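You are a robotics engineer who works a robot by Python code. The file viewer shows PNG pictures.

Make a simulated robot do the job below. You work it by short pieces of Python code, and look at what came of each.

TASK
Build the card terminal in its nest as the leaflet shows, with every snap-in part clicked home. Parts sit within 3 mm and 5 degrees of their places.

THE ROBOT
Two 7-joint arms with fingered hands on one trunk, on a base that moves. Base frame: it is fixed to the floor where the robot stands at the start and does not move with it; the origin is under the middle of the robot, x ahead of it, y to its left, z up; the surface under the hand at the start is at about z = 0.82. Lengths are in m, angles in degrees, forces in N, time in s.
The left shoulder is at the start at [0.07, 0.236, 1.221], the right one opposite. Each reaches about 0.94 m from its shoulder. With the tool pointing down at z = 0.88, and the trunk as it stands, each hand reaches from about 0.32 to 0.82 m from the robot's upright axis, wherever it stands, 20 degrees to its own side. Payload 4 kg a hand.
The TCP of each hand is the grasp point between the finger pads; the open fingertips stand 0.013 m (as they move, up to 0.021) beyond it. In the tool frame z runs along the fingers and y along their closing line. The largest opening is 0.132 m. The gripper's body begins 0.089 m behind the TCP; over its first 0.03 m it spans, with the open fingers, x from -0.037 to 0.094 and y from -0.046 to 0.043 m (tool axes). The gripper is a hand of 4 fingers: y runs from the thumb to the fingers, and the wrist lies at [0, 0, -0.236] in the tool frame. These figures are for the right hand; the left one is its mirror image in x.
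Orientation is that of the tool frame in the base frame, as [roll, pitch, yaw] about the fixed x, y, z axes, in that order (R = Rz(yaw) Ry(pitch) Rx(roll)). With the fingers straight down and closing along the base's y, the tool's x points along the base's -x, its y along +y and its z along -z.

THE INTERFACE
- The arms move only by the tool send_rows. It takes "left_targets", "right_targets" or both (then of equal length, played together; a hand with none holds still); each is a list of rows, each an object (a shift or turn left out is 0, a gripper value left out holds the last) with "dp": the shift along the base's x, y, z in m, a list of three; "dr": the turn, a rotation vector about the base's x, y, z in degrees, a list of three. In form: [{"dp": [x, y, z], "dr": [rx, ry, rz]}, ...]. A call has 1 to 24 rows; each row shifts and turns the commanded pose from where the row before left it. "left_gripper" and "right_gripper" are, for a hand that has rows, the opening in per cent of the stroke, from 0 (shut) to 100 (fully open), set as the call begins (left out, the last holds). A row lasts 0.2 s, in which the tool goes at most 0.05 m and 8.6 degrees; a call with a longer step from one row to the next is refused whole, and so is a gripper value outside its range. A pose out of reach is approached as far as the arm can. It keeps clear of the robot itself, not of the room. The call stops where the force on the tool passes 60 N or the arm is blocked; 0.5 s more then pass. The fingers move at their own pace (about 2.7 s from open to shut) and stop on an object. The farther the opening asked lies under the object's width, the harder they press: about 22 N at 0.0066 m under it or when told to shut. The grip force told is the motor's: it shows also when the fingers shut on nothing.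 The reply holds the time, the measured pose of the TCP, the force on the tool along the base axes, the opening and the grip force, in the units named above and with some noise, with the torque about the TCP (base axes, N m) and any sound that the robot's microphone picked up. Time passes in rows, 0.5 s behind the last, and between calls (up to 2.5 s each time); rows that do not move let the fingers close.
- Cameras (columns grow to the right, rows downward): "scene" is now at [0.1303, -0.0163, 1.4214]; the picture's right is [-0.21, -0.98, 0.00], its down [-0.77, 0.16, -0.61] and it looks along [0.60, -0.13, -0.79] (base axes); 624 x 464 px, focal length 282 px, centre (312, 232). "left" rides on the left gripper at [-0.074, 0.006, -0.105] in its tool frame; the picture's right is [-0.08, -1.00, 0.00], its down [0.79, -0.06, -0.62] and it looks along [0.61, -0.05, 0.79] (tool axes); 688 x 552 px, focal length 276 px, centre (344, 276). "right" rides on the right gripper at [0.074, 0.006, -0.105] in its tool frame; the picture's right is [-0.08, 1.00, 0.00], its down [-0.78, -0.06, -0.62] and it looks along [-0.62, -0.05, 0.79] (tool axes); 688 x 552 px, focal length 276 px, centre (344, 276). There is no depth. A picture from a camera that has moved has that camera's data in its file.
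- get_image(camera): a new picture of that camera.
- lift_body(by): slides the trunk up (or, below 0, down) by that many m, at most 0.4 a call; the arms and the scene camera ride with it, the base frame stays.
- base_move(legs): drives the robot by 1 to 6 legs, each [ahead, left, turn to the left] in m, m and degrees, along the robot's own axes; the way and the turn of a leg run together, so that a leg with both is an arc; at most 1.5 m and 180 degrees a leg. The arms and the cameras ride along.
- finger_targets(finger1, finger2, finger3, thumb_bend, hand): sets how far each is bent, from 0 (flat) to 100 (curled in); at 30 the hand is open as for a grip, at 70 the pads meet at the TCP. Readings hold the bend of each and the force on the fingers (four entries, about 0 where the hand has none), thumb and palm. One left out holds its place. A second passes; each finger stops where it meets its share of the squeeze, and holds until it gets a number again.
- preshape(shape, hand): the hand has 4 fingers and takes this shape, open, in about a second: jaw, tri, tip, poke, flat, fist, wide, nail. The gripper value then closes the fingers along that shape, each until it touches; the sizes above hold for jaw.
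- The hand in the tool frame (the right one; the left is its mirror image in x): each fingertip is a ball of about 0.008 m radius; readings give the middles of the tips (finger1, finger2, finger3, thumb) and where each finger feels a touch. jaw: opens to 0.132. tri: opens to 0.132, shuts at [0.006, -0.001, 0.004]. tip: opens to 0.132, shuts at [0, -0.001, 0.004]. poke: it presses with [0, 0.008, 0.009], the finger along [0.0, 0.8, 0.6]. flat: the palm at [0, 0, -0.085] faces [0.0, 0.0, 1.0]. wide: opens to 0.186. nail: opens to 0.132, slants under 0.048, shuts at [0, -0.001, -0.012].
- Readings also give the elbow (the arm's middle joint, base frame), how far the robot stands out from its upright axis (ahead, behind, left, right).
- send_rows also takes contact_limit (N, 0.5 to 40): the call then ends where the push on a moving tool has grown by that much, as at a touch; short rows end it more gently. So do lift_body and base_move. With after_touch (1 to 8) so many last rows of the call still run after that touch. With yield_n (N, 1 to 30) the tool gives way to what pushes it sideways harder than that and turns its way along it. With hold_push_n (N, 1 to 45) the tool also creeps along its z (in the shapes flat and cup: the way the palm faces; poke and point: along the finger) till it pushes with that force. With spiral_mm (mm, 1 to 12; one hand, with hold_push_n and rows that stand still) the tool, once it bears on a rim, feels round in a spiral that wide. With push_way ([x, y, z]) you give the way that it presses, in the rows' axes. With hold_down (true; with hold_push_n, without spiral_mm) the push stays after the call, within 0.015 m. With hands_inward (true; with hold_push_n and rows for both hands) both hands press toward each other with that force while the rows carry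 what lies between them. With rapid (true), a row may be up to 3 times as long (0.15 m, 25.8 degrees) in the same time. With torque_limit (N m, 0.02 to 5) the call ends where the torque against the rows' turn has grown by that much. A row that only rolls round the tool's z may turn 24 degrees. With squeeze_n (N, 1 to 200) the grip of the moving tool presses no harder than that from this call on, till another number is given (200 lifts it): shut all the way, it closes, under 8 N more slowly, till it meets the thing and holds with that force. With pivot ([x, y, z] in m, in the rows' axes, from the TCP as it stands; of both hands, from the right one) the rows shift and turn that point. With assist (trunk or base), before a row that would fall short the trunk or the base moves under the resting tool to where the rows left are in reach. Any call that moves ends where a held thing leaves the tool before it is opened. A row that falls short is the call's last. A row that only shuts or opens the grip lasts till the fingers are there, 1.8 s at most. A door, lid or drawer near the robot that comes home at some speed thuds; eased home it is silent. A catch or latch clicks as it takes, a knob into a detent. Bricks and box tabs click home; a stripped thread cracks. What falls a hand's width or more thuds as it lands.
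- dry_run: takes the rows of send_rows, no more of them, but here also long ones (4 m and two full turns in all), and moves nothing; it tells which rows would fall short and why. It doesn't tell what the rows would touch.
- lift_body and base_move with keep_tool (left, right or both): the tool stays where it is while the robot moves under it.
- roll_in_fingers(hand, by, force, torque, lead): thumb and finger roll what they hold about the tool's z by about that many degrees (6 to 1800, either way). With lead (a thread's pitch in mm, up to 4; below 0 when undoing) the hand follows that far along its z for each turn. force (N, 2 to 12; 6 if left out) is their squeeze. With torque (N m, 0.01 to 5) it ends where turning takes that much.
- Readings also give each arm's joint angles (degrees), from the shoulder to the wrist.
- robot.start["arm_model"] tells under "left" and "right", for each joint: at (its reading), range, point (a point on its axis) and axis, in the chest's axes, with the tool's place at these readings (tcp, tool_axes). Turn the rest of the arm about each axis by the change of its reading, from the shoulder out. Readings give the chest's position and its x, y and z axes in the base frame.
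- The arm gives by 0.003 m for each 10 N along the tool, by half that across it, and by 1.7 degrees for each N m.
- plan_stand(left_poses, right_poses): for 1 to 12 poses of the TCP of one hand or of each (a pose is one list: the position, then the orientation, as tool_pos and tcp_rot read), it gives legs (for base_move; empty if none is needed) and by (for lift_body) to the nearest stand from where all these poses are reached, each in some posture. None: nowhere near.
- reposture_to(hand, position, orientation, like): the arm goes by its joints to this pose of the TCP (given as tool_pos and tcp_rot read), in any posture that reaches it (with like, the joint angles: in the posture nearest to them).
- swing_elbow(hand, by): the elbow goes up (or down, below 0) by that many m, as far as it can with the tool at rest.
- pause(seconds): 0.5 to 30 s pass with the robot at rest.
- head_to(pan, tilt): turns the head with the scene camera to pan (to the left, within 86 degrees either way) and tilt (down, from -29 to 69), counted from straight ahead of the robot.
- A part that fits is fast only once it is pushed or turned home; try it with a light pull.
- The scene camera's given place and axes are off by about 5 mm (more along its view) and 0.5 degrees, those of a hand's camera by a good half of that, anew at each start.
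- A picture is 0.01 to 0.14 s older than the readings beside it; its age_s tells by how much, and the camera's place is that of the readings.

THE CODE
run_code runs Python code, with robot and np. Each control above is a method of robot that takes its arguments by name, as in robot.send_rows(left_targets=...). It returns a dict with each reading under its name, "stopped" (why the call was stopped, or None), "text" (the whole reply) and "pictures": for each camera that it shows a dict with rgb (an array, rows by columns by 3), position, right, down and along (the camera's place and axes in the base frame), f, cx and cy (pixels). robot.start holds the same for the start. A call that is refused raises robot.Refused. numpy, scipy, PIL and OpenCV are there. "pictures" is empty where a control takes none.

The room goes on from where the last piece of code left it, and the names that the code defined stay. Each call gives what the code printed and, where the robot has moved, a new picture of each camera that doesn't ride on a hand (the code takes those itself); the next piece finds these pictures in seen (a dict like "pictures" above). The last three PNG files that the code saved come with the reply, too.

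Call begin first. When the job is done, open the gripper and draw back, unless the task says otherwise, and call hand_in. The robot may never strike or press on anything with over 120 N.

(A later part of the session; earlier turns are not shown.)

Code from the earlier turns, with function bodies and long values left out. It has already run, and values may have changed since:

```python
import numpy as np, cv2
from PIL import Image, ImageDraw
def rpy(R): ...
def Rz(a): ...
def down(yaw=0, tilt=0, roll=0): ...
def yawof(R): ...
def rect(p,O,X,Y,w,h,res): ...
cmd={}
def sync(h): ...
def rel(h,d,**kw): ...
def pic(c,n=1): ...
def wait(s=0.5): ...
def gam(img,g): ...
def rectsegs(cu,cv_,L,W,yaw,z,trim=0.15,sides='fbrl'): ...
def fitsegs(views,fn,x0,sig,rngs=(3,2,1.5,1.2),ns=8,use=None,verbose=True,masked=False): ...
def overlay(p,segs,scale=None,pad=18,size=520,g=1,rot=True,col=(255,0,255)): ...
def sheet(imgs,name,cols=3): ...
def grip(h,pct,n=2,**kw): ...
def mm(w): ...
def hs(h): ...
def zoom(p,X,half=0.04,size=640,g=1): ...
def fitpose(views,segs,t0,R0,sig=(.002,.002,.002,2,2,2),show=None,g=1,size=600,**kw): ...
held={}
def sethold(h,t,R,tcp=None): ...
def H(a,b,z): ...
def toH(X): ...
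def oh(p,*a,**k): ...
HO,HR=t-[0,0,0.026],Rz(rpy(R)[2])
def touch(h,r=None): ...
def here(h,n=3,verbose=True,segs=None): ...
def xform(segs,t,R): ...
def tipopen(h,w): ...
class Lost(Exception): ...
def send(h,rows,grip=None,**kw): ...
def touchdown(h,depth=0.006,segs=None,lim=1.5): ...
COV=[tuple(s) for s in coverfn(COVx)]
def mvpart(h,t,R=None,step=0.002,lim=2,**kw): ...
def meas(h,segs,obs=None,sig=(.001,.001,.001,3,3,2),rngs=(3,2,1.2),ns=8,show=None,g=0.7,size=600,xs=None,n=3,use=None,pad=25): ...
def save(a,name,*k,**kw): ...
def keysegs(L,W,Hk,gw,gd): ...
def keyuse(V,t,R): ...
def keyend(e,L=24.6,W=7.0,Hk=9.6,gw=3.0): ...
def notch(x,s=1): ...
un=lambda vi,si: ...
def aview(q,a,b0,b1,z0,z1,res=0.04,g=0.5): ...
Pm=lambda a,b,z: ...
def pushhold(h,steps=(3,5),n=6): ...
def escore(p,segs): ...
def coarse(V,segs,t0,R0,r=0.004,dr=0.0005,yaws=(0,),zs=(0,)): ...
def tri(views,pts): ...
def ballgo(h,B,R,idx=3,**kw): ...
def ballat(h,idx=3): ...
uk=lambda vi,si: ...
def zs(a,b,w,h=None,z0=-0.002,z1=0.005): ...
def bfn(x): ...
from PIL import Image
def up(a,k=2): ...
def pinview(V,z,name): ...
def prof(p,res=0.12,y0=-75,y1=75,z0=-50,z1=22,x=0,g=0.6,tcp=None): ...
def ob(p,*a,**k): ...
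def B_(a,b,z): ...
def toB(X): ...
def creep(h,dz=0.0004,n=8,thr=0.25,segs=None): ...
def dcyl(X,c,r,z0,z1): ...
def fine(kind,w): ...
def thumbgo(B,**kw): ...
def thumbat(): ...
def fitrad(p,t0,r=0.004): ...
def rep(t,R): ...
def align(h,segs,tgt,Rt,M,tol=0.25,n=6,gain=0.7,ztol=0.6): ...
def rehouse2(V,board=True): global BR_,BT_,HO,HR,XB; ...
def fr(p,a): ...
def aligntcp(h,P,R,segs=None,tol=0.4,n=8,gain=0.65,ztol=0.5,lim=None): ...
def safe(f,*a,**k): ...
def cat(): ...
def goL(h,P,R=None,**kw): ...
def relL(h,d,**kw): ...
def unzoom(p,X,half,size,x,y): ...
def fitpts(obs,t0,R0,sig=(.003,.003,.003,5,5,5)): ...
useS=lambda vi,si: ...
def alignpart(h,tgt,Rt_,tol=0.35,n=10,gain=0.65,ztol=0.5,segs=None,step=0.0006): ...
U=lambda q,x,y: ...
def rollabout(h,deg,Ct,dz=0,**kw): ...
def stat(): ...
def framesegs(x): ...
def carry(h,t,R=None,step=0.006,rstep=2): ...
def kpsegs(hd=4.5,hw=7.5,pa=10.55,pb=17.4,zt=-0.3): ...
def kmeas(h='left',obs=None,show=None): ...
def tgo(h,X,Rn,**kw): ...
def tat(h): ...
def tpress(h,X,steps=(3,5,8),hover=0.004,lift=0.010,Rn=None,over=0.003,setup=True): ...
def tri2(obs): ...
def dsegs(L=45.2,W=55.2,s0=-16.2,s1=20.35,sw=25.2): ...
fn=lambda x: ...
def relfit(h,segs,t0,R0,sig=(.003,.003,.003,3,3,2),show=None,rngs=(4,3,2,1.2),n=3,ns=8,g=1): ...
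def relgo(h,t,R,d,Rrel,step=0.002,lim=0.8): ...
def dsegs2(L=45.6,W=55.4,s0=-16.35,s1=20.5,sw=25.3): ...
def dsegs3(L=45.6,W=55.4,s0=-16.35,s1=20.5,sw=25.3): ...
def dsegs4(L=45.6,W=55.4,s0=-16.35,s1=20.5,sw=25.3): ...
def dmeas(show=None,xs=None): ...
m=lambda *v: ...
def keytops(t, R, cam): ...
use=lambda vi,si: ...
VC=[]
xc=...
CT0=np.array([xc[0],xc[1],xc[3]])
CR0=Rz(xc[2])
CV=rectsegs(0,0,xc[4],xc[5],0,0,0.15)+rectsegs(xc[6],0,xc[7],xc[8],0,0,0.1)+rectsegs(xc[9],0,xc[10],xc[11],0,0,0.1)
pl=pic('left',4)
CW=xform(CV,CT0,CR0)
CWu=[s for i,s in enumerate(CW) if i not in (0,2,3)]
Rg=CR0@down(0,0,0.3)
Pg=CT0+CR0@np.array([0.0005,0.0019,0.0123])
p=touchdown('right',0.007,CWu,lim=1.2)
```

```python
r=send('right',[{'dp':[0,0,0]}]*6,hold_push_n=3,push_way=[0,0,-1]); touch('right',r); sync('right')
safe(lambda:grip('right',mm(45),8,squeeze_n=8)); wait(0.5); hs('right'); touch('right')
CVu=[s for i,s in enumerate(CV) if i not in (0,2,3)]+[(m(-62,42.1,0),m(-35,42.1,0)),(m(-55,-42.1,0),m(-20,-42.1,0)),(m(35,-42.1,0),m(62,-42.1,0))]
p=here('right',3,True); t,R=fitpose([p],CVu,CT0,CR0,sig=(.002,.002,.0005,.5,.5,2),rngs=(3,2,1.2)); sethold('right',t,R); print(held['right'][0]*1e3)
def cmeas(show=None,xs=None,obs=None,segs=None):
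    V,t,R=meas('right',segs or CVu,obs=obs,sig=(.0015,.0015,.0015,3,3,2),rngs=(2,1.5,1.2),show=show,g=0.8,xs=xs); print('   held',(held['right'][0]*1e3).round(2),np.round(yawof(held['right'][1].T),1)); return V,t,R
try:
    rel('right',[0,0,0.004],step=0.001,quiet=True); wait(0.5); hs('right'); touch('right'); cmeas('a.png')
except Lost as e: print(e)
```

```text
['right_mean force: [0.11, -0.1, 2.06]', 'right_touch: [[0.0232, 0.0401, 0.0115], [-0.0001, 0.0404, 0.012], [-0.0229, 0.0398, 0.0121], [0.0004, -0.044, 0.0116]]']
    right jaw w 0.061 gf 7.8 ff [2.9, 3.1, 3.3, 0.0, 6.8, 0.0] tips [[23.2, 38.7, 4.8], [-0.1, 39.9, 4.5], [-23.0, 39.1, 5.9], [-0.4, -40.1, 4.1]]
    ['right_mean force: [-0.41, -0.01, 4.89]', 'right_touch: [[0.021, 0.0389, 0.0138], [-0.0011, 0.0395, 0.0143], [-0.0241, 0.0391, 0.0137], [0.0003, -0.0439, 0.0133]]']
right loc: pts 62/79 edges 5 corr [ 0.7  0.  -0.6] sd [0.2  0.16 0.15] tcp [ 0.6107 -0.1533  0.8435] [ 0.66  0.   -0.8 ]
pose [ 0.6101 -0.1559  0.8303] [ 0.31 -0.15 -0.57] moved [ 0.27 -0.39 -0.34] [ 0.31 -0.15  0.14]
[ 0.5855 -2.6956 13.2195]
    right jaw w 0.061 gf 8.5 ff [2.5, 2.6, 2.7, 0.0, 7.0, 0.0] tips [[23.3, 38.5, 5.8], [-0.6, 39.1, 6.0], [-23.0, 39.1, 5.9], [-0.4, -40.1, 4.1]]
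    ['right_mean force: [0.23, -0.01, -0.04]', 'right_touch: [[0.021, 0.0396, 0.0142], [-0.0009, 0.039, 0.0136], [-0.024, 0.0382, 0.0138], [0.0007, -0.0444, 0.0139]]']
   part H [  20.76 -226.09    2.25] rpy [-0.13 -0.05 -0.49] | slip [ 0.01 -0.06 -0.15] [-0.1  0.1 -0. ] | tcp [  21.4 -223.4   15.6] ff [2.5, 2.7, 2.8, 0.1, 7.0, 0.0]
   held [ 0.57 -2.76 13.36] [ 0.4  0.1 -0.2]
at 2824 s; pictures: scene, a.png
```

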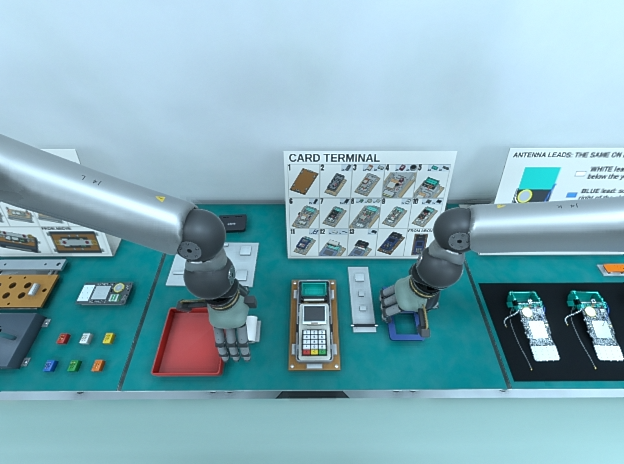

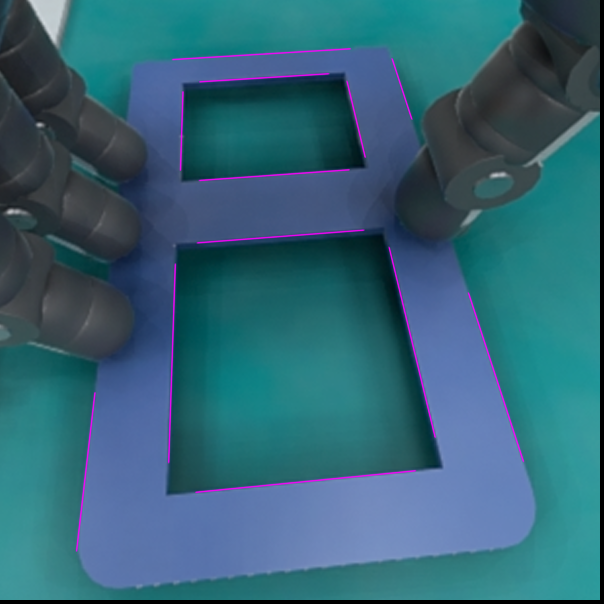

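```python
try:
    r=rel('right',[0,0,-0.003],step=0.0007,contact_limit=2,quiet=True)
    for F in (6,11):
        r=send('right',[{'dp':[0,0,0]}]*6,hold_push_n=F,push_way=[0,0,-1]); touch('right',r); sync('right'); cmeas()
    rel('right',[0,0,0.007],step=0.001,quiet=True); wait(0.5); hs('right'); touch('right'); cmeas()
    rows=[{'dp':d} for d in [[0,0,0.006],[0,0,-0.006],[0,0.005,0],[0,-0.005,0],[0,-0.005,0],[0,0.005,0],[-0.005,0,0.003],[0.005,0,-0.003]]]*2
    for i in range(2):
        send('right',rows); wait(0.5); touch('right'); cmeas()
except Lost as e: print(e)
```

```text
>> stopped in row 5 (right hand): the force on the tool changed by as much as was asked; the commanded pose now lies on the row's line, as far along as the tool got
    ['right_mean force: [-0.71, -0.83, 5.41]', 'right_touch: [[0.0206, 0.0393, 0.0146], [-0.0011, 0.0396, 0.0135], [-0.0246, 0.0385, 0.0136], [-0.0005, -0.044, 0.0138]]']
   part H [  20.88 -226.12    0.72] rpy [ 0.36 -0.26 -0.53] | slip [-0.02 -0.26  0.06] [ 0.1 -0.1  0. ] | tcp [  21.5 -223.3   14.1] ff [3.0, 3.2, 3.8, 0.0, 7.8, 0.0]
   held [ 0.59 -3.02 13.31] [ 0.3  0.1 -0.2]
    ['right_mean force: [-1.55, -0.96, 9.92]', 'right_touch: [[0.0215, 0.0379, 0.0142], [-0.0008, 0.0381, 0.014], [-0.0243, 0.0377, 0.0147], [0.0004, -0.0455, 0.0127]]']
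   part H [  21.08 -226.21    0.62] rpy [ 0.37 -0.28 -0.43] | slip [-0.01 -0.34  0.14] [-0.  0.  0.] | tcp [  21.7 -223.    13.8] ff [3.5, 3.9, 4.4, 0.0, 8.2, 0.0]
   held [ 0.6  -3.36 13.16] [ 0.3  0.1 -0.2]
    right jaw w 0.061 gf 8.1 ff [2.6, 2.7, 2.8, 0.0, 6.8, 0.0] tips [[23.1, 37.4, 4.8], [0.0, 37.8, 5.9], [-23.4, 38.3, 6.2], [0.1, -40.3, 4.2]]
    ['right_mean force: [0.09, 0.14, -0.31]', 'right_touch: [[0.0215, 0.0384, 0.0143], [-0.0014, 0.0388, 0.0145], [-0.0241, 0.0394, 0.0128], [-0.0007, -0.0441, 0.0145]]']
   part H [  20.95 -226.94    3.47] rpy [-0.02 -0.11 -0.59] | slip [ 0.02  0.17 -0.19] [-0.   0.1 -0.1] | tcp [  21.5 -223.8   16.8] ff [2.6, 2.6, 2.9, 0.0, 6.8, 0.1]
   held [ 0.58 -3.18 13.36] [ 0.3  0.  -0.2]
    ['right_mean force: [0.35, 0.18, -0.59]', 'right_touch: [[0.0211, 0.0386, 0.0142], [-0.0015, 0.0383, 0.0142], [-0.0235, 0.0393, 0.0146], [0.0004, -0.0438, 0.0134]]']
   part H [  21.17 -226.46    3.75] rpy [-0.01 -0.08 -0.62] | slip [ 0.   -0.02 -0.03] [ 0.  0. -0.] | tcp [  21.8 -223.3   17.2] ff [2.5, 2.5, 2.6, 0.0, 6.7, 0.1]
   held [ 0.57 -3.2  13.39] [ 0.3 -0.  -0.1]
    ['right_mean force: [0.36, -0.01, -0.5]', 'right_touch: [[0.0206, 0.0388, 0.0137], [-0.001, 0.0397, 0.0139], [-0.0241, 0.0392, 0.014], [0.0002, -0.0439, 0.014]]']
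   part H [  20.38 -226.2     3.4 ] rpy [-0.02 -0.04 -0.63] | slip [ 0.    0.01 -0.03] [-0.  0.  0.] | tcp [  21.  -223.1   16.8] ff [2.3, 2.5, 2.4, 0.0, 6.6, 0.0]
   held [ 0.57 -3.19 13.41] [ 0.3 -0.  -0.2]
at 2842 s; pictures: scene
```

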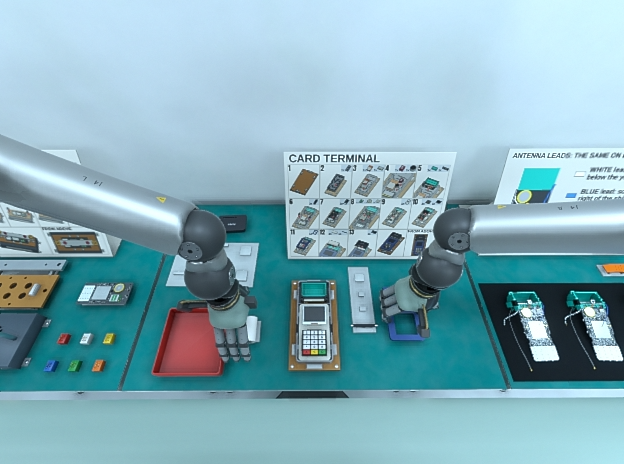

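```python
goL('left',[0.575,0.25,0.895],down(90))
try:
    carry('right',[0.605,-0.15,0.85],Rz(-0.3),step=0.003); carry('right',[0.575,-0.07,0.856],step=0.006); wait(0.5); cmeas()
    carry('right',[0.565,-0.04,0.880],step=0.004); carry('right',H(-29.9,0,50.5),HR,step=0.006); wait(0.5); touch('right')
    V,t,R=cmeas()
    pl=here('left',3)
    save(np.hstack([zoom(V[0],H(-30,0,35),0.09,800,g=0.8),zoom(pl,H(-30,0,35),0.085,800,g=0.8)]),'a.png',1)
except Lost as e: print(e)
```

```text
part H [ -13.51 -138.49   27.52] rpy [-0.3  -0.08  0.03] | slip [-0.05  0.21  0.04] [-0.3  0.2  0.2] | tcp [ -12.9 -135.6   40.9] ff [2.3, 2.2, 2.3, 0.1, 6.7, 0.0]
   held [ 0.63 -2.98 13.37] [ 0.6 -0.2 -0.4]
    ['right_mean force: [0.38, 0.19, -0.03]', 'right_touch: [[0.0213, 0.0388, 0.0143], [-0.0012, 0.0385, 0.0137], [-0.0231, 0.039, 0.0158], [-0.0002, -0.0449, 0.014]]']
   part H [-29.02  -2.24  49.77] rpy [ 0.86 -0.05 -0.06] | slip [ 0.13 -0.38 -0.21] [ 0.7 -0.1 -0.3] | tcp [-28.6   0.9  63.4] ff [2.2, 2.1, 2.1, 0.0, 6.7, 0.0]
   held [ 0.5  -3.36 13.58] [-0.1 -0.1 -0.1]
left loc: pts 61/64 edges 34 corr [0.5 0.2 0.4] sd [0.22 0.2  0.19] tcp [0.5748 0.2509 0.8943] [ 0.04  0.3  89.94]
at 2858 s; pictures: scene, a.png
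```

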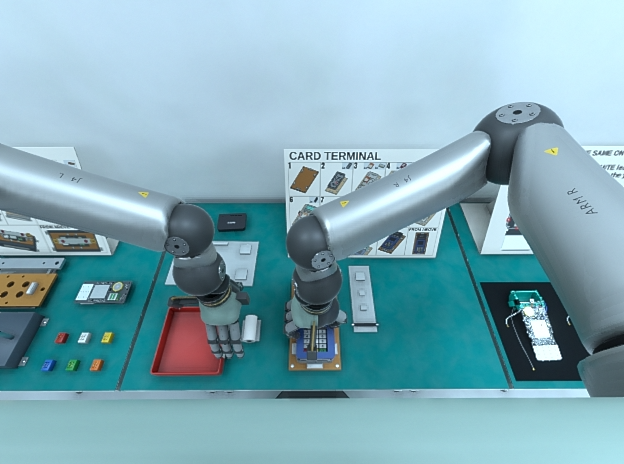

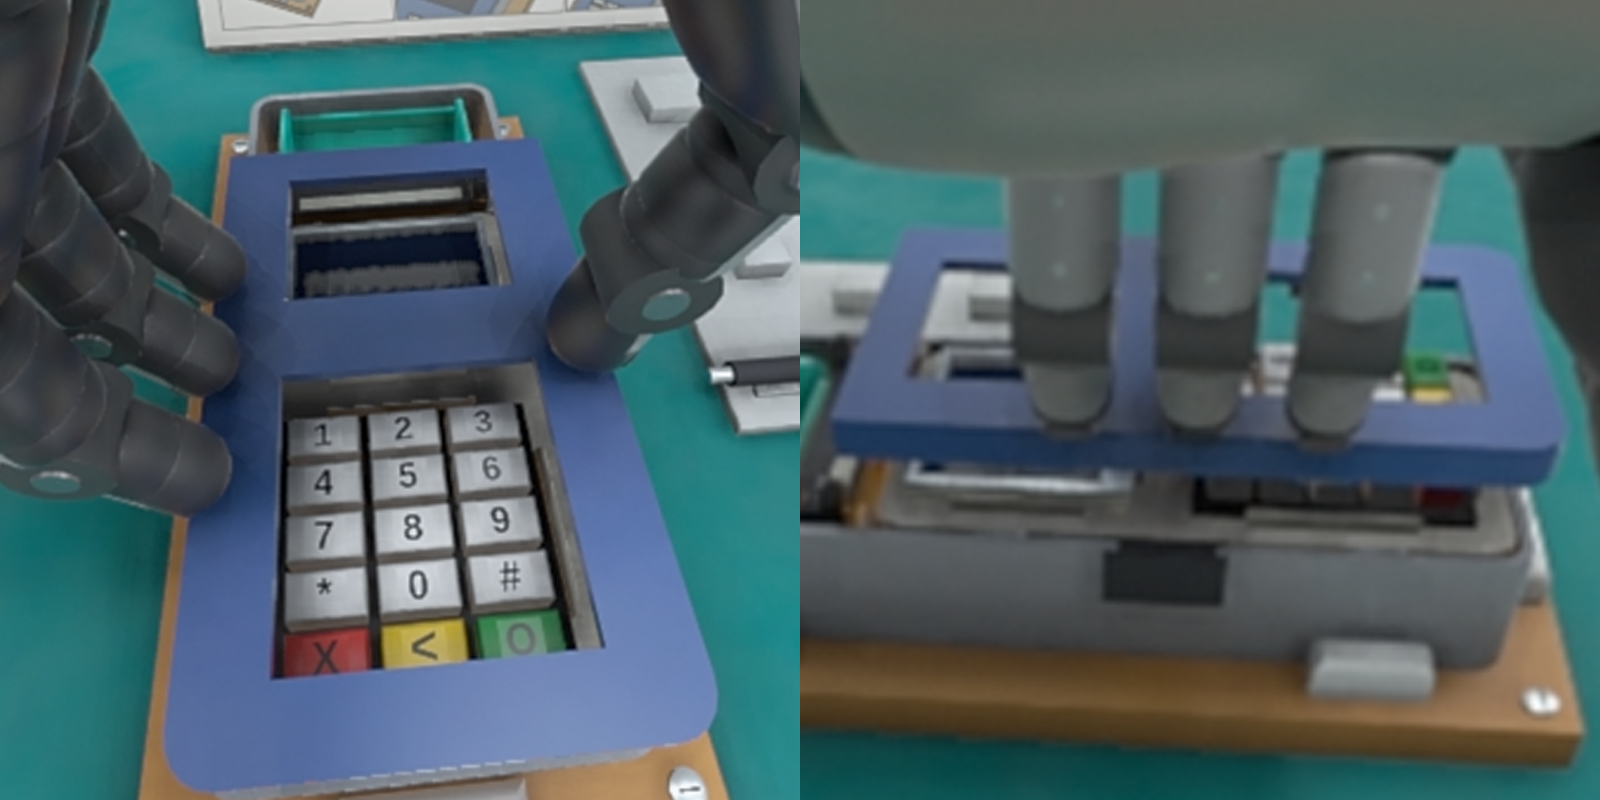

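```python
KR2=HR@Rz(-0.1); KT2=H(-58.2,0.1,35.7)
def xs_keys(cam):
    S=keytops(KT2,KR2,cam); return [s for s in S if toH((s[0]+s[1])/2)[0]>-75]
CVo=[(m(68.02,-35,0),m(68.02,35,0)),(m(-58,42.1,0),m(-35,42.1,0)),(m(-58,-42.1,0),m(-20,-42.1,0)),(m(35,-42.1,0),m(62,-42.1,0)),
     (m(18.08,-20,0),m(18.08,20,0)),(m(-54.75,-20,0),m(-54.75,20,0)),(m(56.72,-20,0),m(56.72,20,0)),(m(-1.2,-20,0),m(-1.2,20,0))]
def cm(show=None):
    cam=cmd['right'][0]+cmd['right'][1]@[0.074,0.006,-0.105]
    V,t,R=meas('right',CVo,sig=(.0004,.0004,.0003,.5,.5,.5),rngs=(1.5,1.2),show=show,g=0.8,xs=xs_keys(cam)); print('   held',(held['right'][0]*1e3).round(2)); return V,t,R
held['right']=(np.array([0.00057,-0.0032,0.0134]),down(0,0,0.3).T@Rz(0.15))
TG=np.array([-29.9,0,44])
try:
    V,t,R=cm()
    mvpart('right',H(*TG),HR,step=0.0015,lim=1.5); wait(0.5); V,t,R=cm()
    TG[2]=40
    mvpart('right',H(*TG),HR,step=0.001,lim=1.5); wait(0.5); V,t,R=cm()
    for i in range(5):
        e=toH(t)-TG
        if np.abs(e[:2]).max()<0.35 and abs(rpy(HR.T@R)[2])<0.3: break
        mvpart('right',t-HR@(e*[0.65,0.65,0.5])/1000,HR,step=0.0006,lim=None); wait(0.5); V,t,R=cm()
    pl=here('left',3)
    save(np.hstack([overlay(V[0],xform(CVo,t,R),size=800,g=0.8),zoom(pl,H(-30,0,35),0.085,800,g=0.8)]),'a.png',1)
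except Lost as e: print(e)
```

```text
part H [-28.76  -1.65  49.77] rpy [ 0.22 -0.04 -0.06] | slip [ 0.05  0.1  -0.13] [-0.2  0.1  0. ] | tcp [-28.3   1.3  63.3] ff [2.2, 2.2, 2.1, 0.0, 6.6, 0.0]
   held [ 0.52 -3.1  13.53]
   part H [-29.6   -0.04  43.85] rpy [ 0.16 -0.07 -0.02] | slip [-0.07  0.06  0.05] [-0.1 -0.   0. ] | tcp [-29.    2.8  57.4] ff [2.3, 2.1, 2.1, 0.0, 6.7, 0.0]
   held [ 0.59 -3.05 13.48]
   part H [-30.21   0.16  40.09] rpy [-0.46 -0.11  0.02] | slip [ 0.08 -0.06 -0.12] [ 0.  -0.1  0. ] | tcp [-29.7   3.2  53.7] ff [2.2, 2.0, 2.1, 0.1, 6.5, 0.0]
   held [ 0.51 -3.11 13.6 ]
left loc: pts 59/61 edges 43 corr [0.5 0.3 0.2] sd [0.21 0.21 0.19] tcp [0.5748 0.2511 0.8941] [-0.01  0.3  89.91]
at 2863 s; pictures: scene, a.png
```

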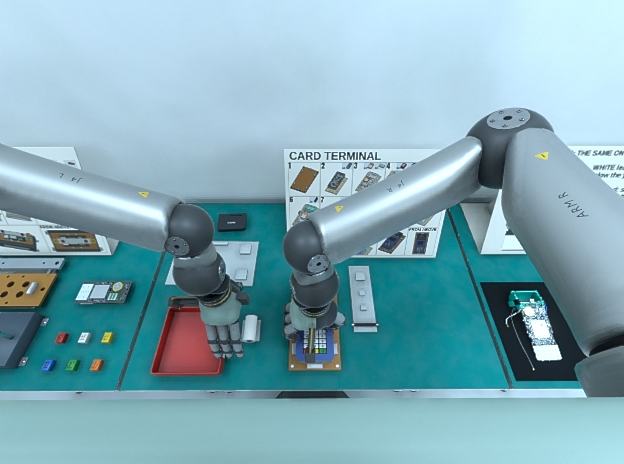

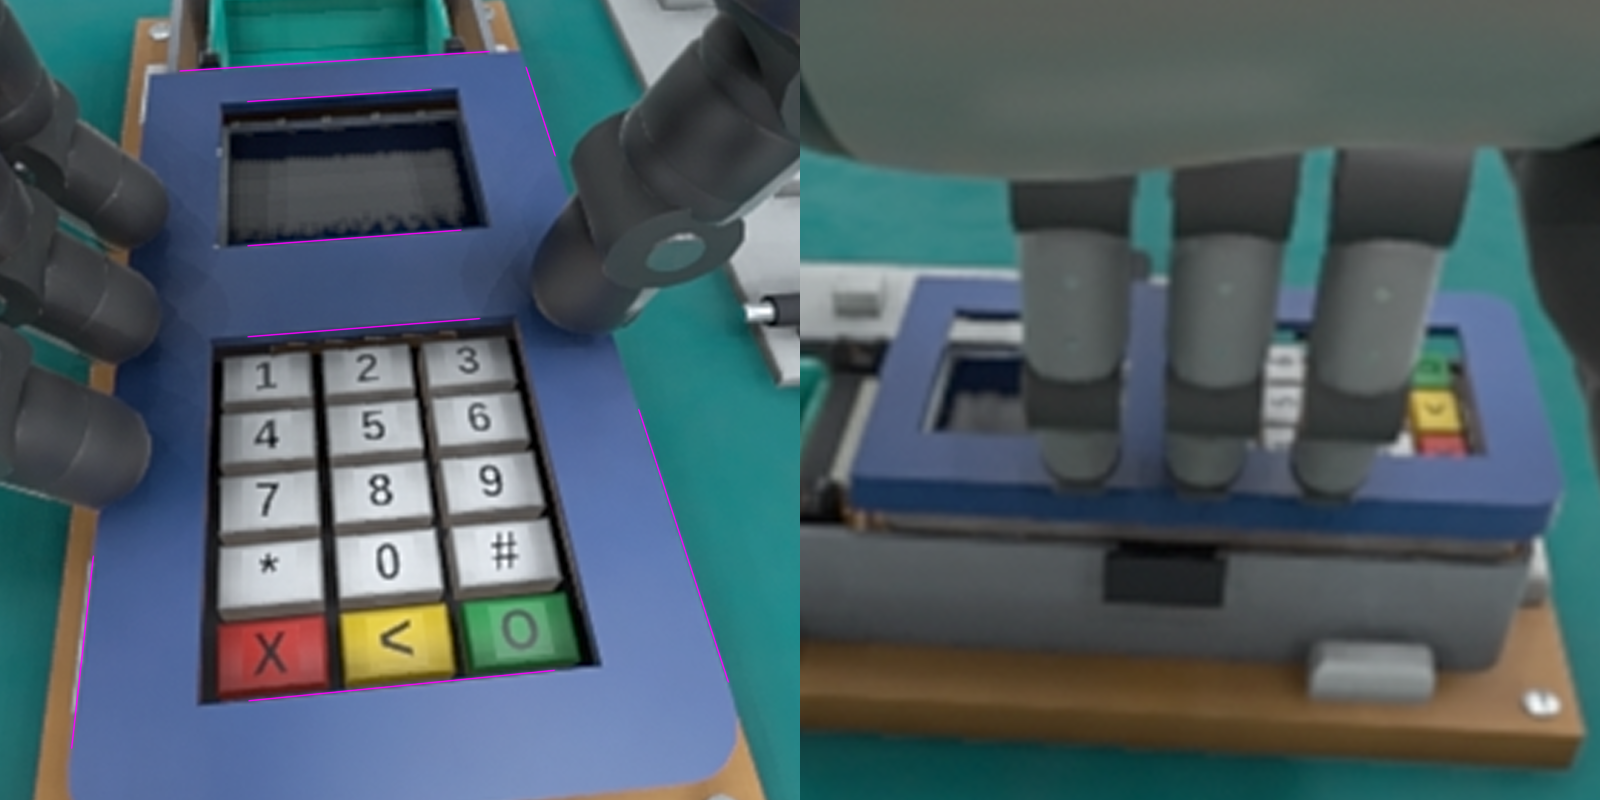

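```python
def side(p,b=42,a0=-105,a1=50,z0=10,z1=50,res=0.11,g=0.8):
    img=rect(p,H(a1,b,z1),-HR[:,0],-HR[:,2],(a1-a0)/1000,(z1-z0)/1000,res/1000); img=gam(img,g).copy()
    im=Image.fromarray(img); d=ImageDraw.Draw(im)
    for a in range(int(np.ceil(a0/10)*10),a1,10):
        x=(a1-a)/res; d.text((x-8,2),str(a),fill=(255,255,0))
        for z in range(int(np.ceil(z0/5)*5),z1,5): d.ellipse([x-1,(z1-z)/res-1,x+1,(z1-z)/res+1],fill=(255,0,255))
    for z in range(int(np.ceil(z0/5)*5),z1,5): d.text((2,(z1-z)/res-5),str(z),fill=(255,255,0))
    return np.array(im)
s1=side(pl)
try:
    r=mvpart('right',H(-29.9,0,36.5),HR,step=0.0006,lim=1.2); wait(0.5); V,t,R=cm()
    if r['ok']:
        r=mvpart('right',H(-29.9,0,31),HR,step=0.0006,lim=1.2); wait(0.5); V,t,R=cm()
except Lost as e: print(e)
touch('right'); pl=here('left',3)
save(np.vstack([s1,side(pl)]),'a.png',1)
```

```text
part H [-29.85  -0.52  36.22] rpy [ 0.12 -0.01  0.11] | slip [ 0.05  0.21 -0.19] [ 0.1 -0.   0.1] | tcp [-29.4   2.2  50. ] ff [2.1, 2.2, 2.1, 0.0, 6.6, 0.0]
   held [ 0.46 -2.9  13.8 ]
   >> heard: snap | stopped in row 7 (right hand): the force on the tool changed by as much as was asked; the commanded pose now lies on the row's line, as far along as the tool got
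    ['right_touch: [[0.0225, 0.0393, 0.0142], [-0.0001, 0.0392, 0.0142], [-0.0246, 0.0391, 0.0147], [0.001, -0.0449, 0.014]]']
   part H [-29.83  -0.05  34.1 ] rpy [ 0.21 -0.15  0.15] | slip [-0.07 -0.09  0.07] [ 0.1 -0.2 -0. ] | tcp [-29.3   2.8  47.9] ff [2.0, 2.1, 2.4, 0.0, 6.9, 0.0]
   held [ 0.53 -2.99 13.73]
    ['right_mean force: [-0.72, 0.12, -0.91]', 'right_touch: [[0.0221, 0.0388, 0.0141], [0.0003, 0.039, 0.0146], [-0.0238, 0.0386, 0.0136], [-0.0005, -0.0449, 0.0136]]']
left loc: pts 59/62 edges 46 corr [0.7 0.2 0.2] sd [0.2  0.2  0.19] tcp [0.5751 0.2509 0.8941] [ 0.01  0.3  89.91]
at 2869 s; pictures: scene, a.png
```

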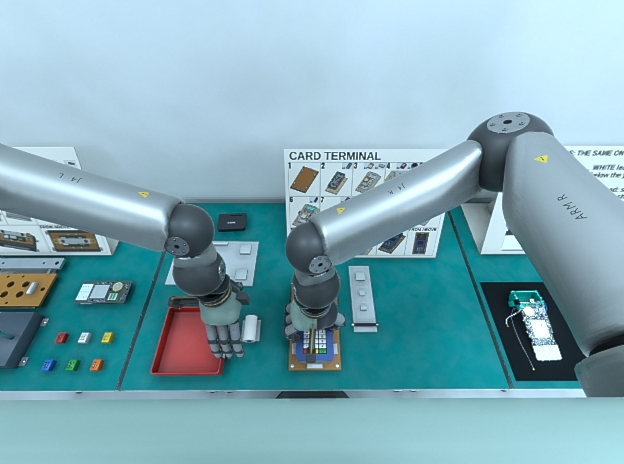

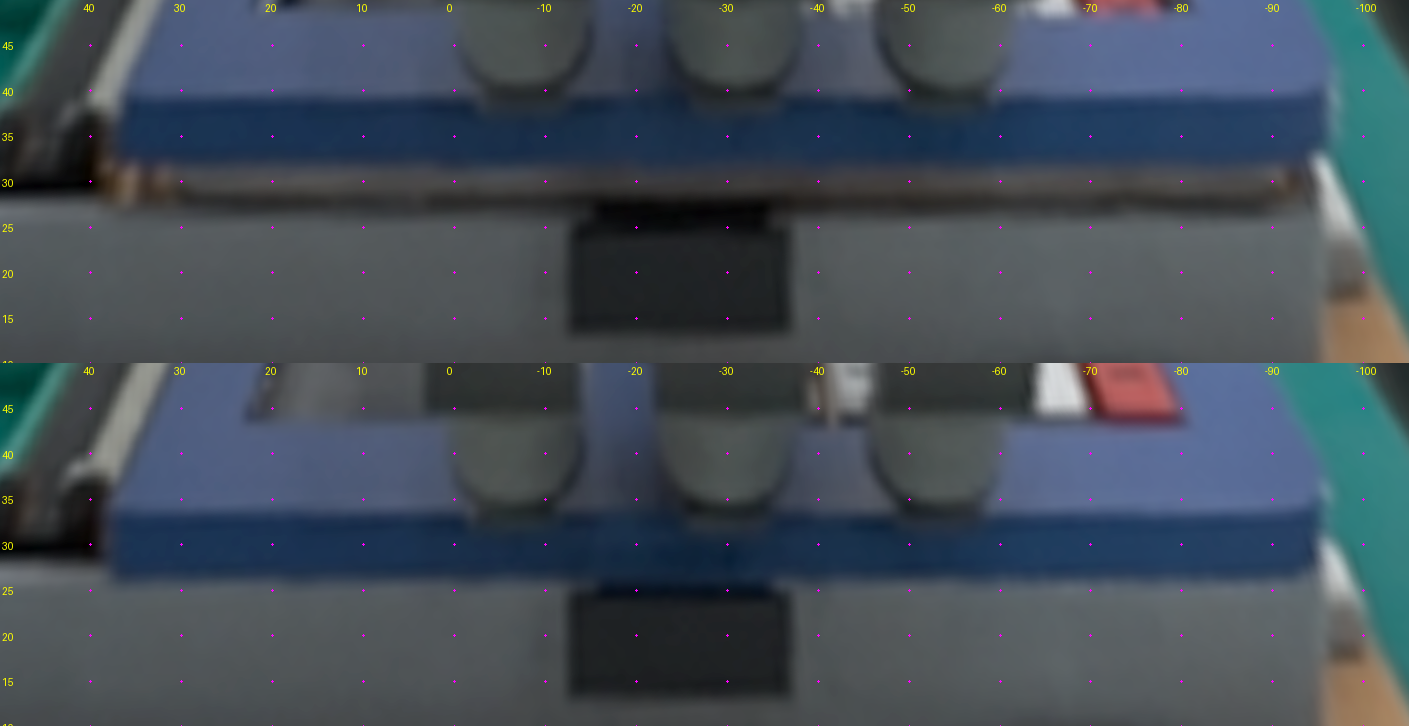

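```python
safe(lambda:grip('right',mm(72),4)); hs('right'); relL('right',[0,0,0.004],step=0.001); relL('right',[0,0,0.02],step=0.005)
Rp=down(0,0,8)
for a,b,st_ in ((-21,0,(6,12)),(32,0,(8,)),(-91,0,(8,))):
    tpress('right',H(a,b,33.6),steps=st_,Rn=Rp,lift=0.012)
```

```text
right jaw w 0.0718 gf 0.1 ff [0.0, 0.0, 0.0, 0.0, 0.7, 0.0] tips [[23.2, 44.5, 4.9], [0.3, 44.1, 5.1], [-22.2, 43.8, 5.6], [-0.1, -45.9, 3.7]]
hover at [-21.8   0.4  37.1] want [-21.   -0.   33.6]
   >> stopped in row 6 (right hand): the force on the tool changed by as much as was asked; the commanded pose now lies on the row's line, as far along as the tool got
touch: nail [-22.3   0.9  33.8] [0.0, 0.1, 0.1, 0.0, 0.8, 0.0]
    ['right_touch: [-, -, -, [0.0005, -0.0445, 0.0143]]']
F 6 tcp [-21.4  41.3  53.2]
    ['right_mean force: [-0.46, 0.25, 4.9]', 'right_touch: [-, -, -, [-0.0003, -0.0433, 0.013]]']
F 12 tcp [-21.3  41.7  53. ]
    ['right_mean force: [-0.62, 0.01, 10.95]', 'right_touch: [-, -, -, [0.001, -0.0439, 0.0144]]']
end: nail [-21.1   0.4  33. ] [0.0, 0.0, 0.1, 0.0, 12.2, 0.0] clicked False
hover at [32.  -0.5 37.5] want [32.   0.  33.6]
   >> stopped in row 8 (right hand): the force on the tool changed by as much as was asked; the commanded pose now lies on the row's line, as far along as the tool got
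touch: nail [31.7 -0.2 35.5] [0.0, 0.0, 0.0, 0.1, 0.0, 0.0]
    []
F 8 tcp [31.8 40.7 54.4]
    ['right_mean force: [-0.26, -0.37, 7.48]', 'right_touch: [-, -, -, [0.0012, -0.0441, 0.0144]]']
end: nail [31.8 -0.6 34.5] [0.0, 0.1, 0.0, 0.0, 8.8, 0.0] clicked False
hover at [-91.7   1.1  37.5] want [-91.   -0.   33.6]
   >> stopped in row 8 (right hand): the force on the tool changed by as much as was asked; the commanded pose now lies on the row's line, as far along as the tool got
touch: nail [-91.8   0.1  34.2] [0.0, 0.0, 0.1, 0.0, 0.1, 0.0]
    []
F 8 tcp [-91.9  41.2  54.1]
    ['right_mean force: [0.19, -0.33, 8.12]', 'right_touch: [-, -, -, [0.0011, -0.0444, 0.014]]']
end: nail [-92.  -0.  34.] [0.0, 0.1, 0.1, 0.0, 9.5, 0.1] clicked False
at 2905 s; pictures: scene
```

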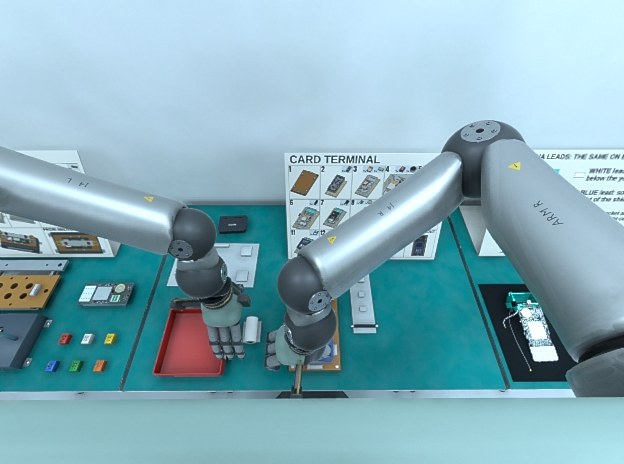

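```python
relL('right',[0,0,0.02]); grip('right',100,6)
goL('left',[0.62,0.36,0.92],down(90))
VT=[]
for P,y in [([0.64,0.069,0.895],0),([0.645,0.069,0.895],90),([0.65,0.13,0.895],90),([0.565,0.20,0.895],90),([0.565,0.28,0.895],90)]:
    goL('right',P,down(y)); wait(0.5); VT.append(here('right',4))
rehouse2(VT[:3],board=False)
save(np.hstack([zoom(p,H(68,0,22),0.055,750,g=0.7) for p in VT[:2]]),'a.png',1)
save(np.hstack([oh(p,30,102,-46,46,z,res=0.125,g=0.7) for p,z in ((VT[2],24),(VT[0],31))]),'b.png',1)
save(np.hstack([zoom(p,[0.565,0.226,0.837],0.045,700) for p in VT[3:]]),'c.png',1)
```

```text
right loc: pts 299/359 edges 61 corr [0.1 0.  0.4] sd [0.09 0.06 0.13] tcp [0.6408 0.0689 0.8927] [ 0.54 -0.16  0.28]
right loc: pts 101/125 edges 73 corr [ 0.4 -0.3 -0.6] sd [0.08 0.05 0.09] tcp [0.6446 0.0691 0.8952] [ 0.13  0.1  90.13]
right loc: pts 43/57 edges 46 corr [-0.2 -0.1 -1.3] sd [0.08 0.08 0.11] tcp [0.6485 0.1302 0.8945] [ 0.11  0.1  90.1 ]
right loc: pts 6/11 edges 28 corr [ 0.1  0.7 -0.4] sd [0.18 0.07 0.21] tcp [0.5654 0.1992 0.8962] [-0.   -0.29 89.59]
   >> right hand out of reach, approached as far as the arm can: row 3 (row 3: the arm would meet the other arm; short by 0.012 m and 0.0 degrees)
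right loc: pts 3/4 edges 0 corr [-0.6  0.3  0.3] sd [0.27 0.4  0.66] tcp [0.565  0.2678 0.8934] [ 0.1  0.1 89.9]
pose [0.5896 0.0698 0.8293] [ 0.    0.   -0.27] moved [-0.18 -0.07  0.  ] [ 0.    0.   -0.12]
at 2923 s; pictures: scene, a.png, b.png, c.png
```

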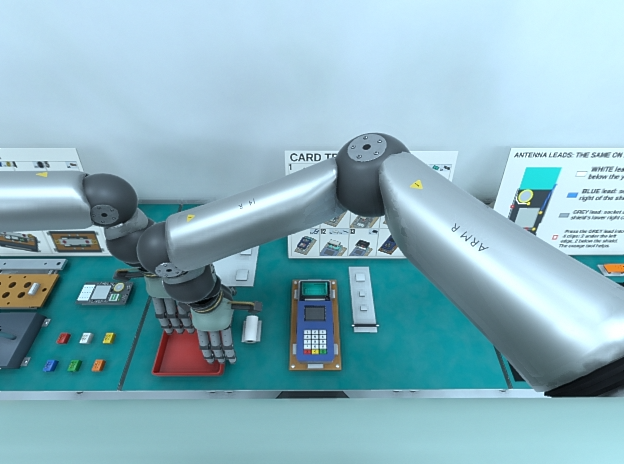

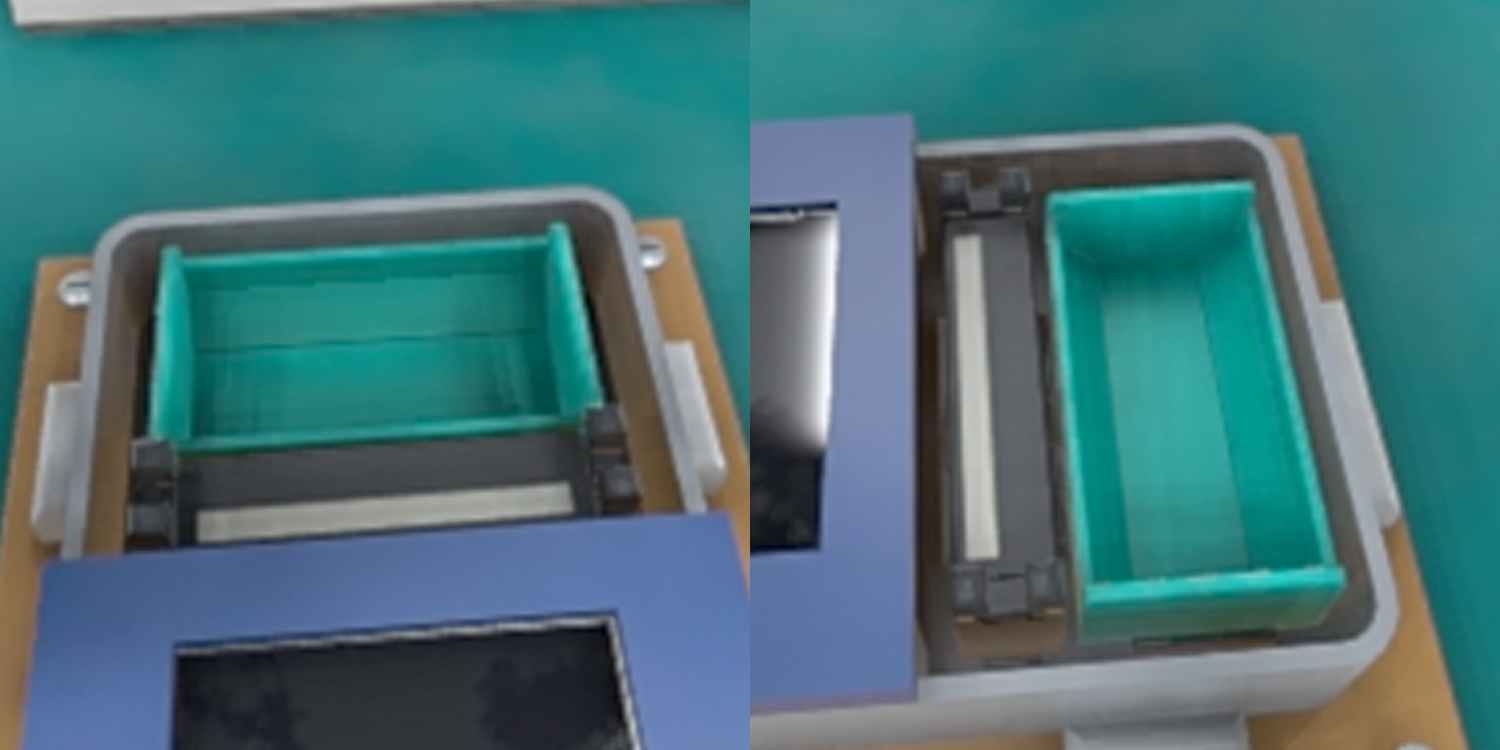

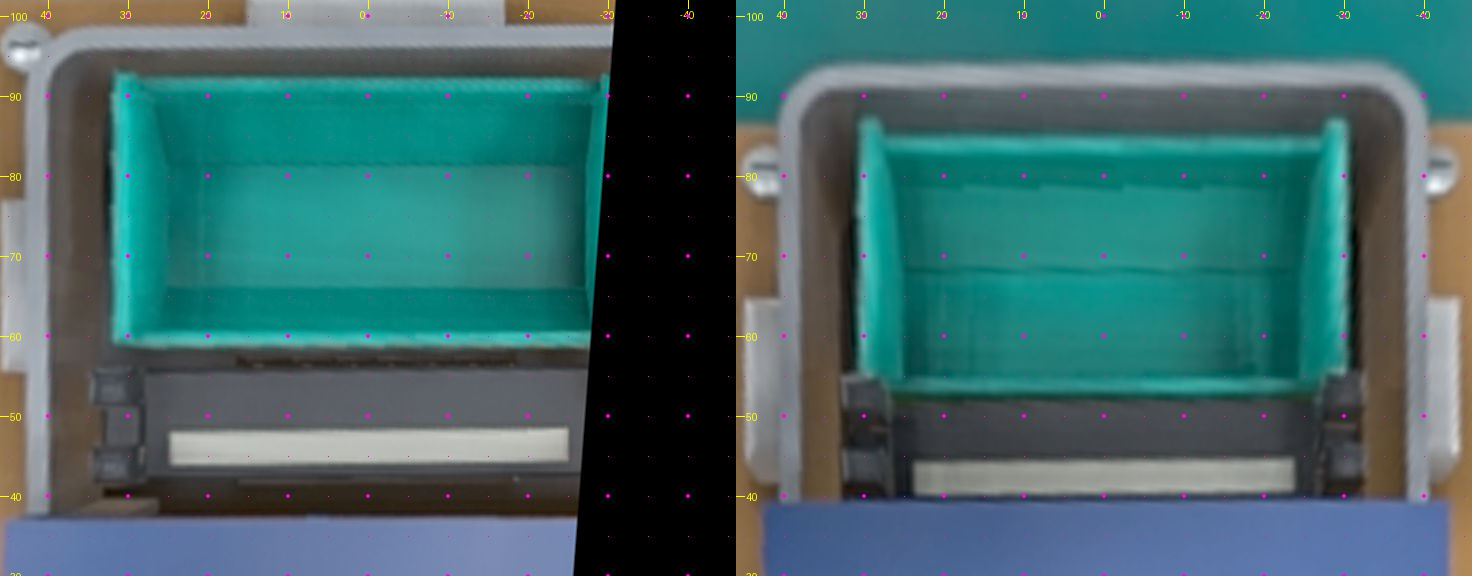

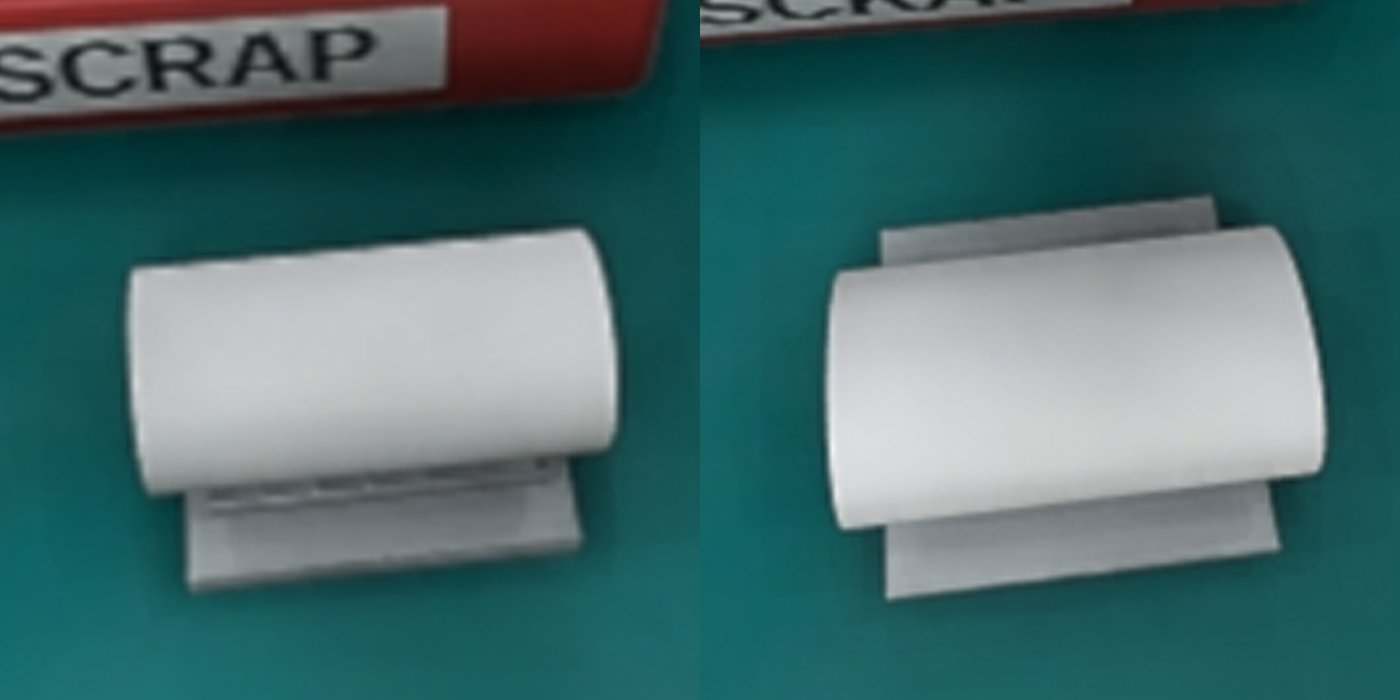

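```python
goL('right',[0.565,0.226,0.895],down(90)); goL('left',[0.62,0.47,0.94],down(90)); wait(0.5); VT.append(here('right',4))
def cylsegs(p,c,R,r,L,ends=True,ax=0):
    e=R[:,ax]; d=p['position']-c; d=d-e*(d@e); D=np.linalg.norm(d); d/=D; w=np.cross(e,d)
    S=[]
    for sg in (1,-1):
        n=d*(r/D)+sg*w*np.sqrt(1-(r/D)**2); S.append((c+n*r-e*L*0.38,c+n*r+e*L*0.38))
    if ends:
        for se in (1,-1):
            # the arc of each end that forms the outline
            front=((p['position']-c)@e*se>L/2)
            for a0 in (-50,-25,0,25):
                pts=[c+se*e*L/2+r*((-d if front else d)*np.cos(np.radians(a))+w*np.sin(np.radians(a))) for a in (a0,a0+25)]
                S.append(tuple(pts))
    return S
def fitcyl(V,x0,sig,ax=0,show=None,g=1,rngs=(3,2,1.2)):
    fn=lambda x:[s for p in V for s in cylsegs(p,x[:3],Rz(x[3]),x[4],x[5],True,ax)]
    x=fitsegs(V,fn,x0,sig,rngs=rngs,ns=5,use=lambda vi,si:si//10==vi)
    if show: sheet([overlay(p,fn(x)[10*i:10*i+10],size=520,g=g) for i,p in enumerate(V)],show)
    return x
xr=fitcyl(VT[3:],[0.567,0.226,0.837,0,0.014,0.057],[.003,.003,.003,3,.002,.002],show='a.png',rngs=(5,3,2,1.2))
```

```text
>> right hand out of reach, approached as far as the arm can: row 1 (row 1: the arm would meet the other arm; short by 0.032 m and 0.0 degrees)
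right loc: pts 4/5 edges 0 corr [ 0.  -0.1 -0.2] sd [0.22 0.35 0.61] tcp [0.5651 0.268  0.894 ] [-0.   0.1 89.9]
fit [0.56721 0.22336 0.83892 1.04572 0.01384 0.05683] sd [0.00002 0.00005 0.00019 0.12109 0.00003 0.00008] med|r| 0.10 n=150
at 2925 s; pictures: scene, a.png
```

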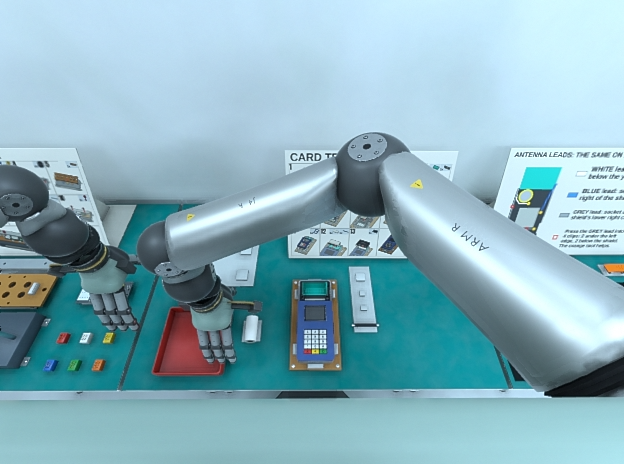

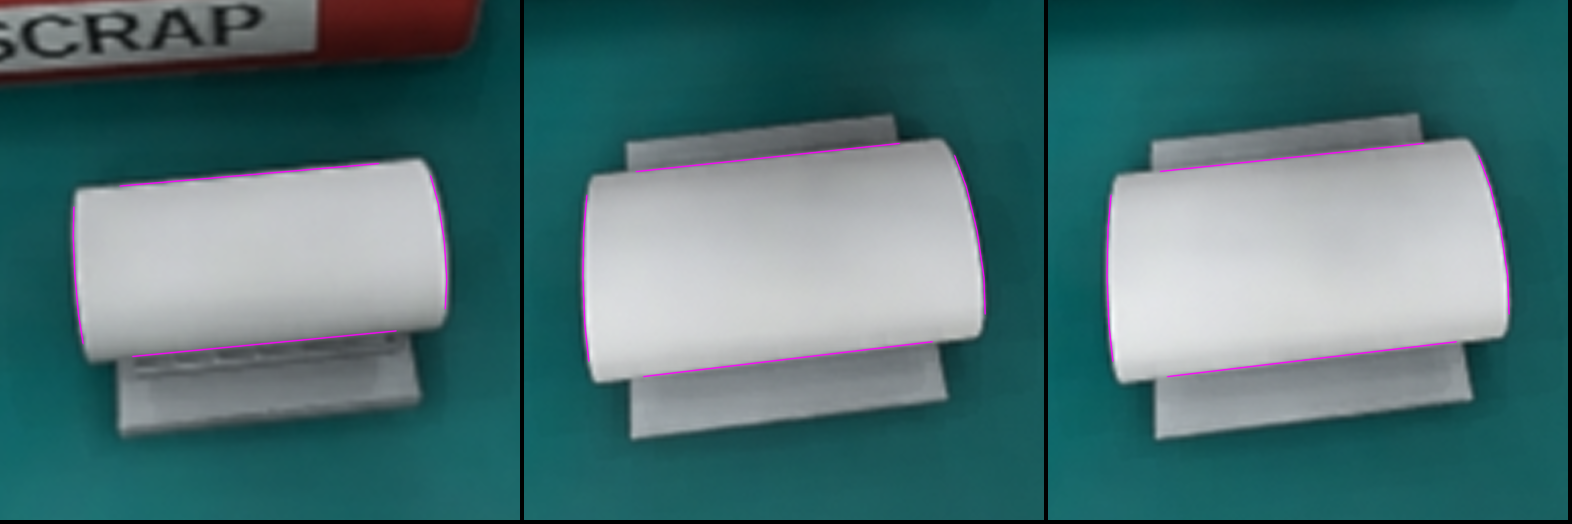

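```python
RC=xr[:3].copy(); RR=Rz(xr[3]); Rg=RR@down(90,0,0.8)
goL('right',RC+[0,0,0.055],Rg); grip('right',mm(70),6,squeeze_n=6); tipopen('right',67); wait(0.5); p=here('right',4); hs('right')
xr=fitcyl([VT[3],VT[4],p],xr,[.002,.002,.002,2,.0003,.0005]); RC=xr[:3].copy()
Pg=RC+np.array([-0.0003,0,0.0139-0.004+0.0045])
r=goL('right',Pg+[0,0,0.012],Rg,step=0.004,contact_limit=1.2); wait(0.5); p=here('right',3)
x=fitcyl([p],xr,[.002,.002,.0005,2,0,0]); print('tcp-roll',((cmd['right'][0]-x[:3])*1e3).round(1))
Pg=x[:3]+np.array([-0.0003,0,0.0144])
r=goL('right',Pg,Rg,step=0.002,contact_limit=1.2); wait(0.5); p=here('right',3)
x=fitcyl([p],x,[.002,.002,.0005,2,0,0],show='a.png'); print('tcp-roll',((cmd['right'][0]-x[:3])*1e3).round(1)); hs('right')
```

```text
right loc: pts 7/8 edges 1 corr [-0.2  0.3 -0.3] sd [0.26 0.19 0.38] tcp [0.5669 0.2245 0.8939] [ 0.9  -0.1  91.21]
    right tip w 0.068 gf 0.1 ff [0.0, 0.0, 0.1, 0.0, 0.0, 0.1] tips [[22.6, 100.0, -10.2], [-0.1, 41.0, 5.1], [-22.8, 102.5, -11.8], [-0.2, -44.2, 4.6]]
fit [0.56712 0.22331 0.83918 1.02338 0.01381 0.05663] sd [0.00002 0.00006 0.00018 0.13457 0.00004 0.00007] med|r| 0.09 n=150
right loc: pts 4/7 edges 0 corr [-0.6  0.   0.3] sd [0.26 0.53 0.58] tcp [0.5686 0.2231 0.8676] [ 0.6 -0.  91.2]
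fit [0.56745 0.22256 0.83938 0.82833 0.01381 0.05663] sd [0.00003 0.00007 0.0001  0.23693 0.      0.     ] med|r| 0.06 n=50
tcp-roll [ 1.1  0.6 28.2]
right loc: pts 5/8 edges 0 corr [1.  0.4 0.2] sd [0.28 0.57 0.56] tcp [0.5667 0.2235 0.8535] [ 0.7   0.1  90.79]
fit [0.56719 0.22304 0.83877 0.86502 0.01381 0.05663] sd [0.00003 0.00006 0.00009 0.23391 0.      0.     ] med|r| 0.06 n=50
tcp-roll [-0.5  0.5 14.8]
    right tip w 0.068 gf 0.1 ff [0.0, 0.0, 0.0, 0.1, 0.1, 0.0] tips [[22.6, 100.0, -10.2], [-0.1, 41.0, 5.1], [-22.8, 102.5, -11.8], [-0.2, -44.2, 4.6]]
at 2940 s; pictures: scene, a.png
```

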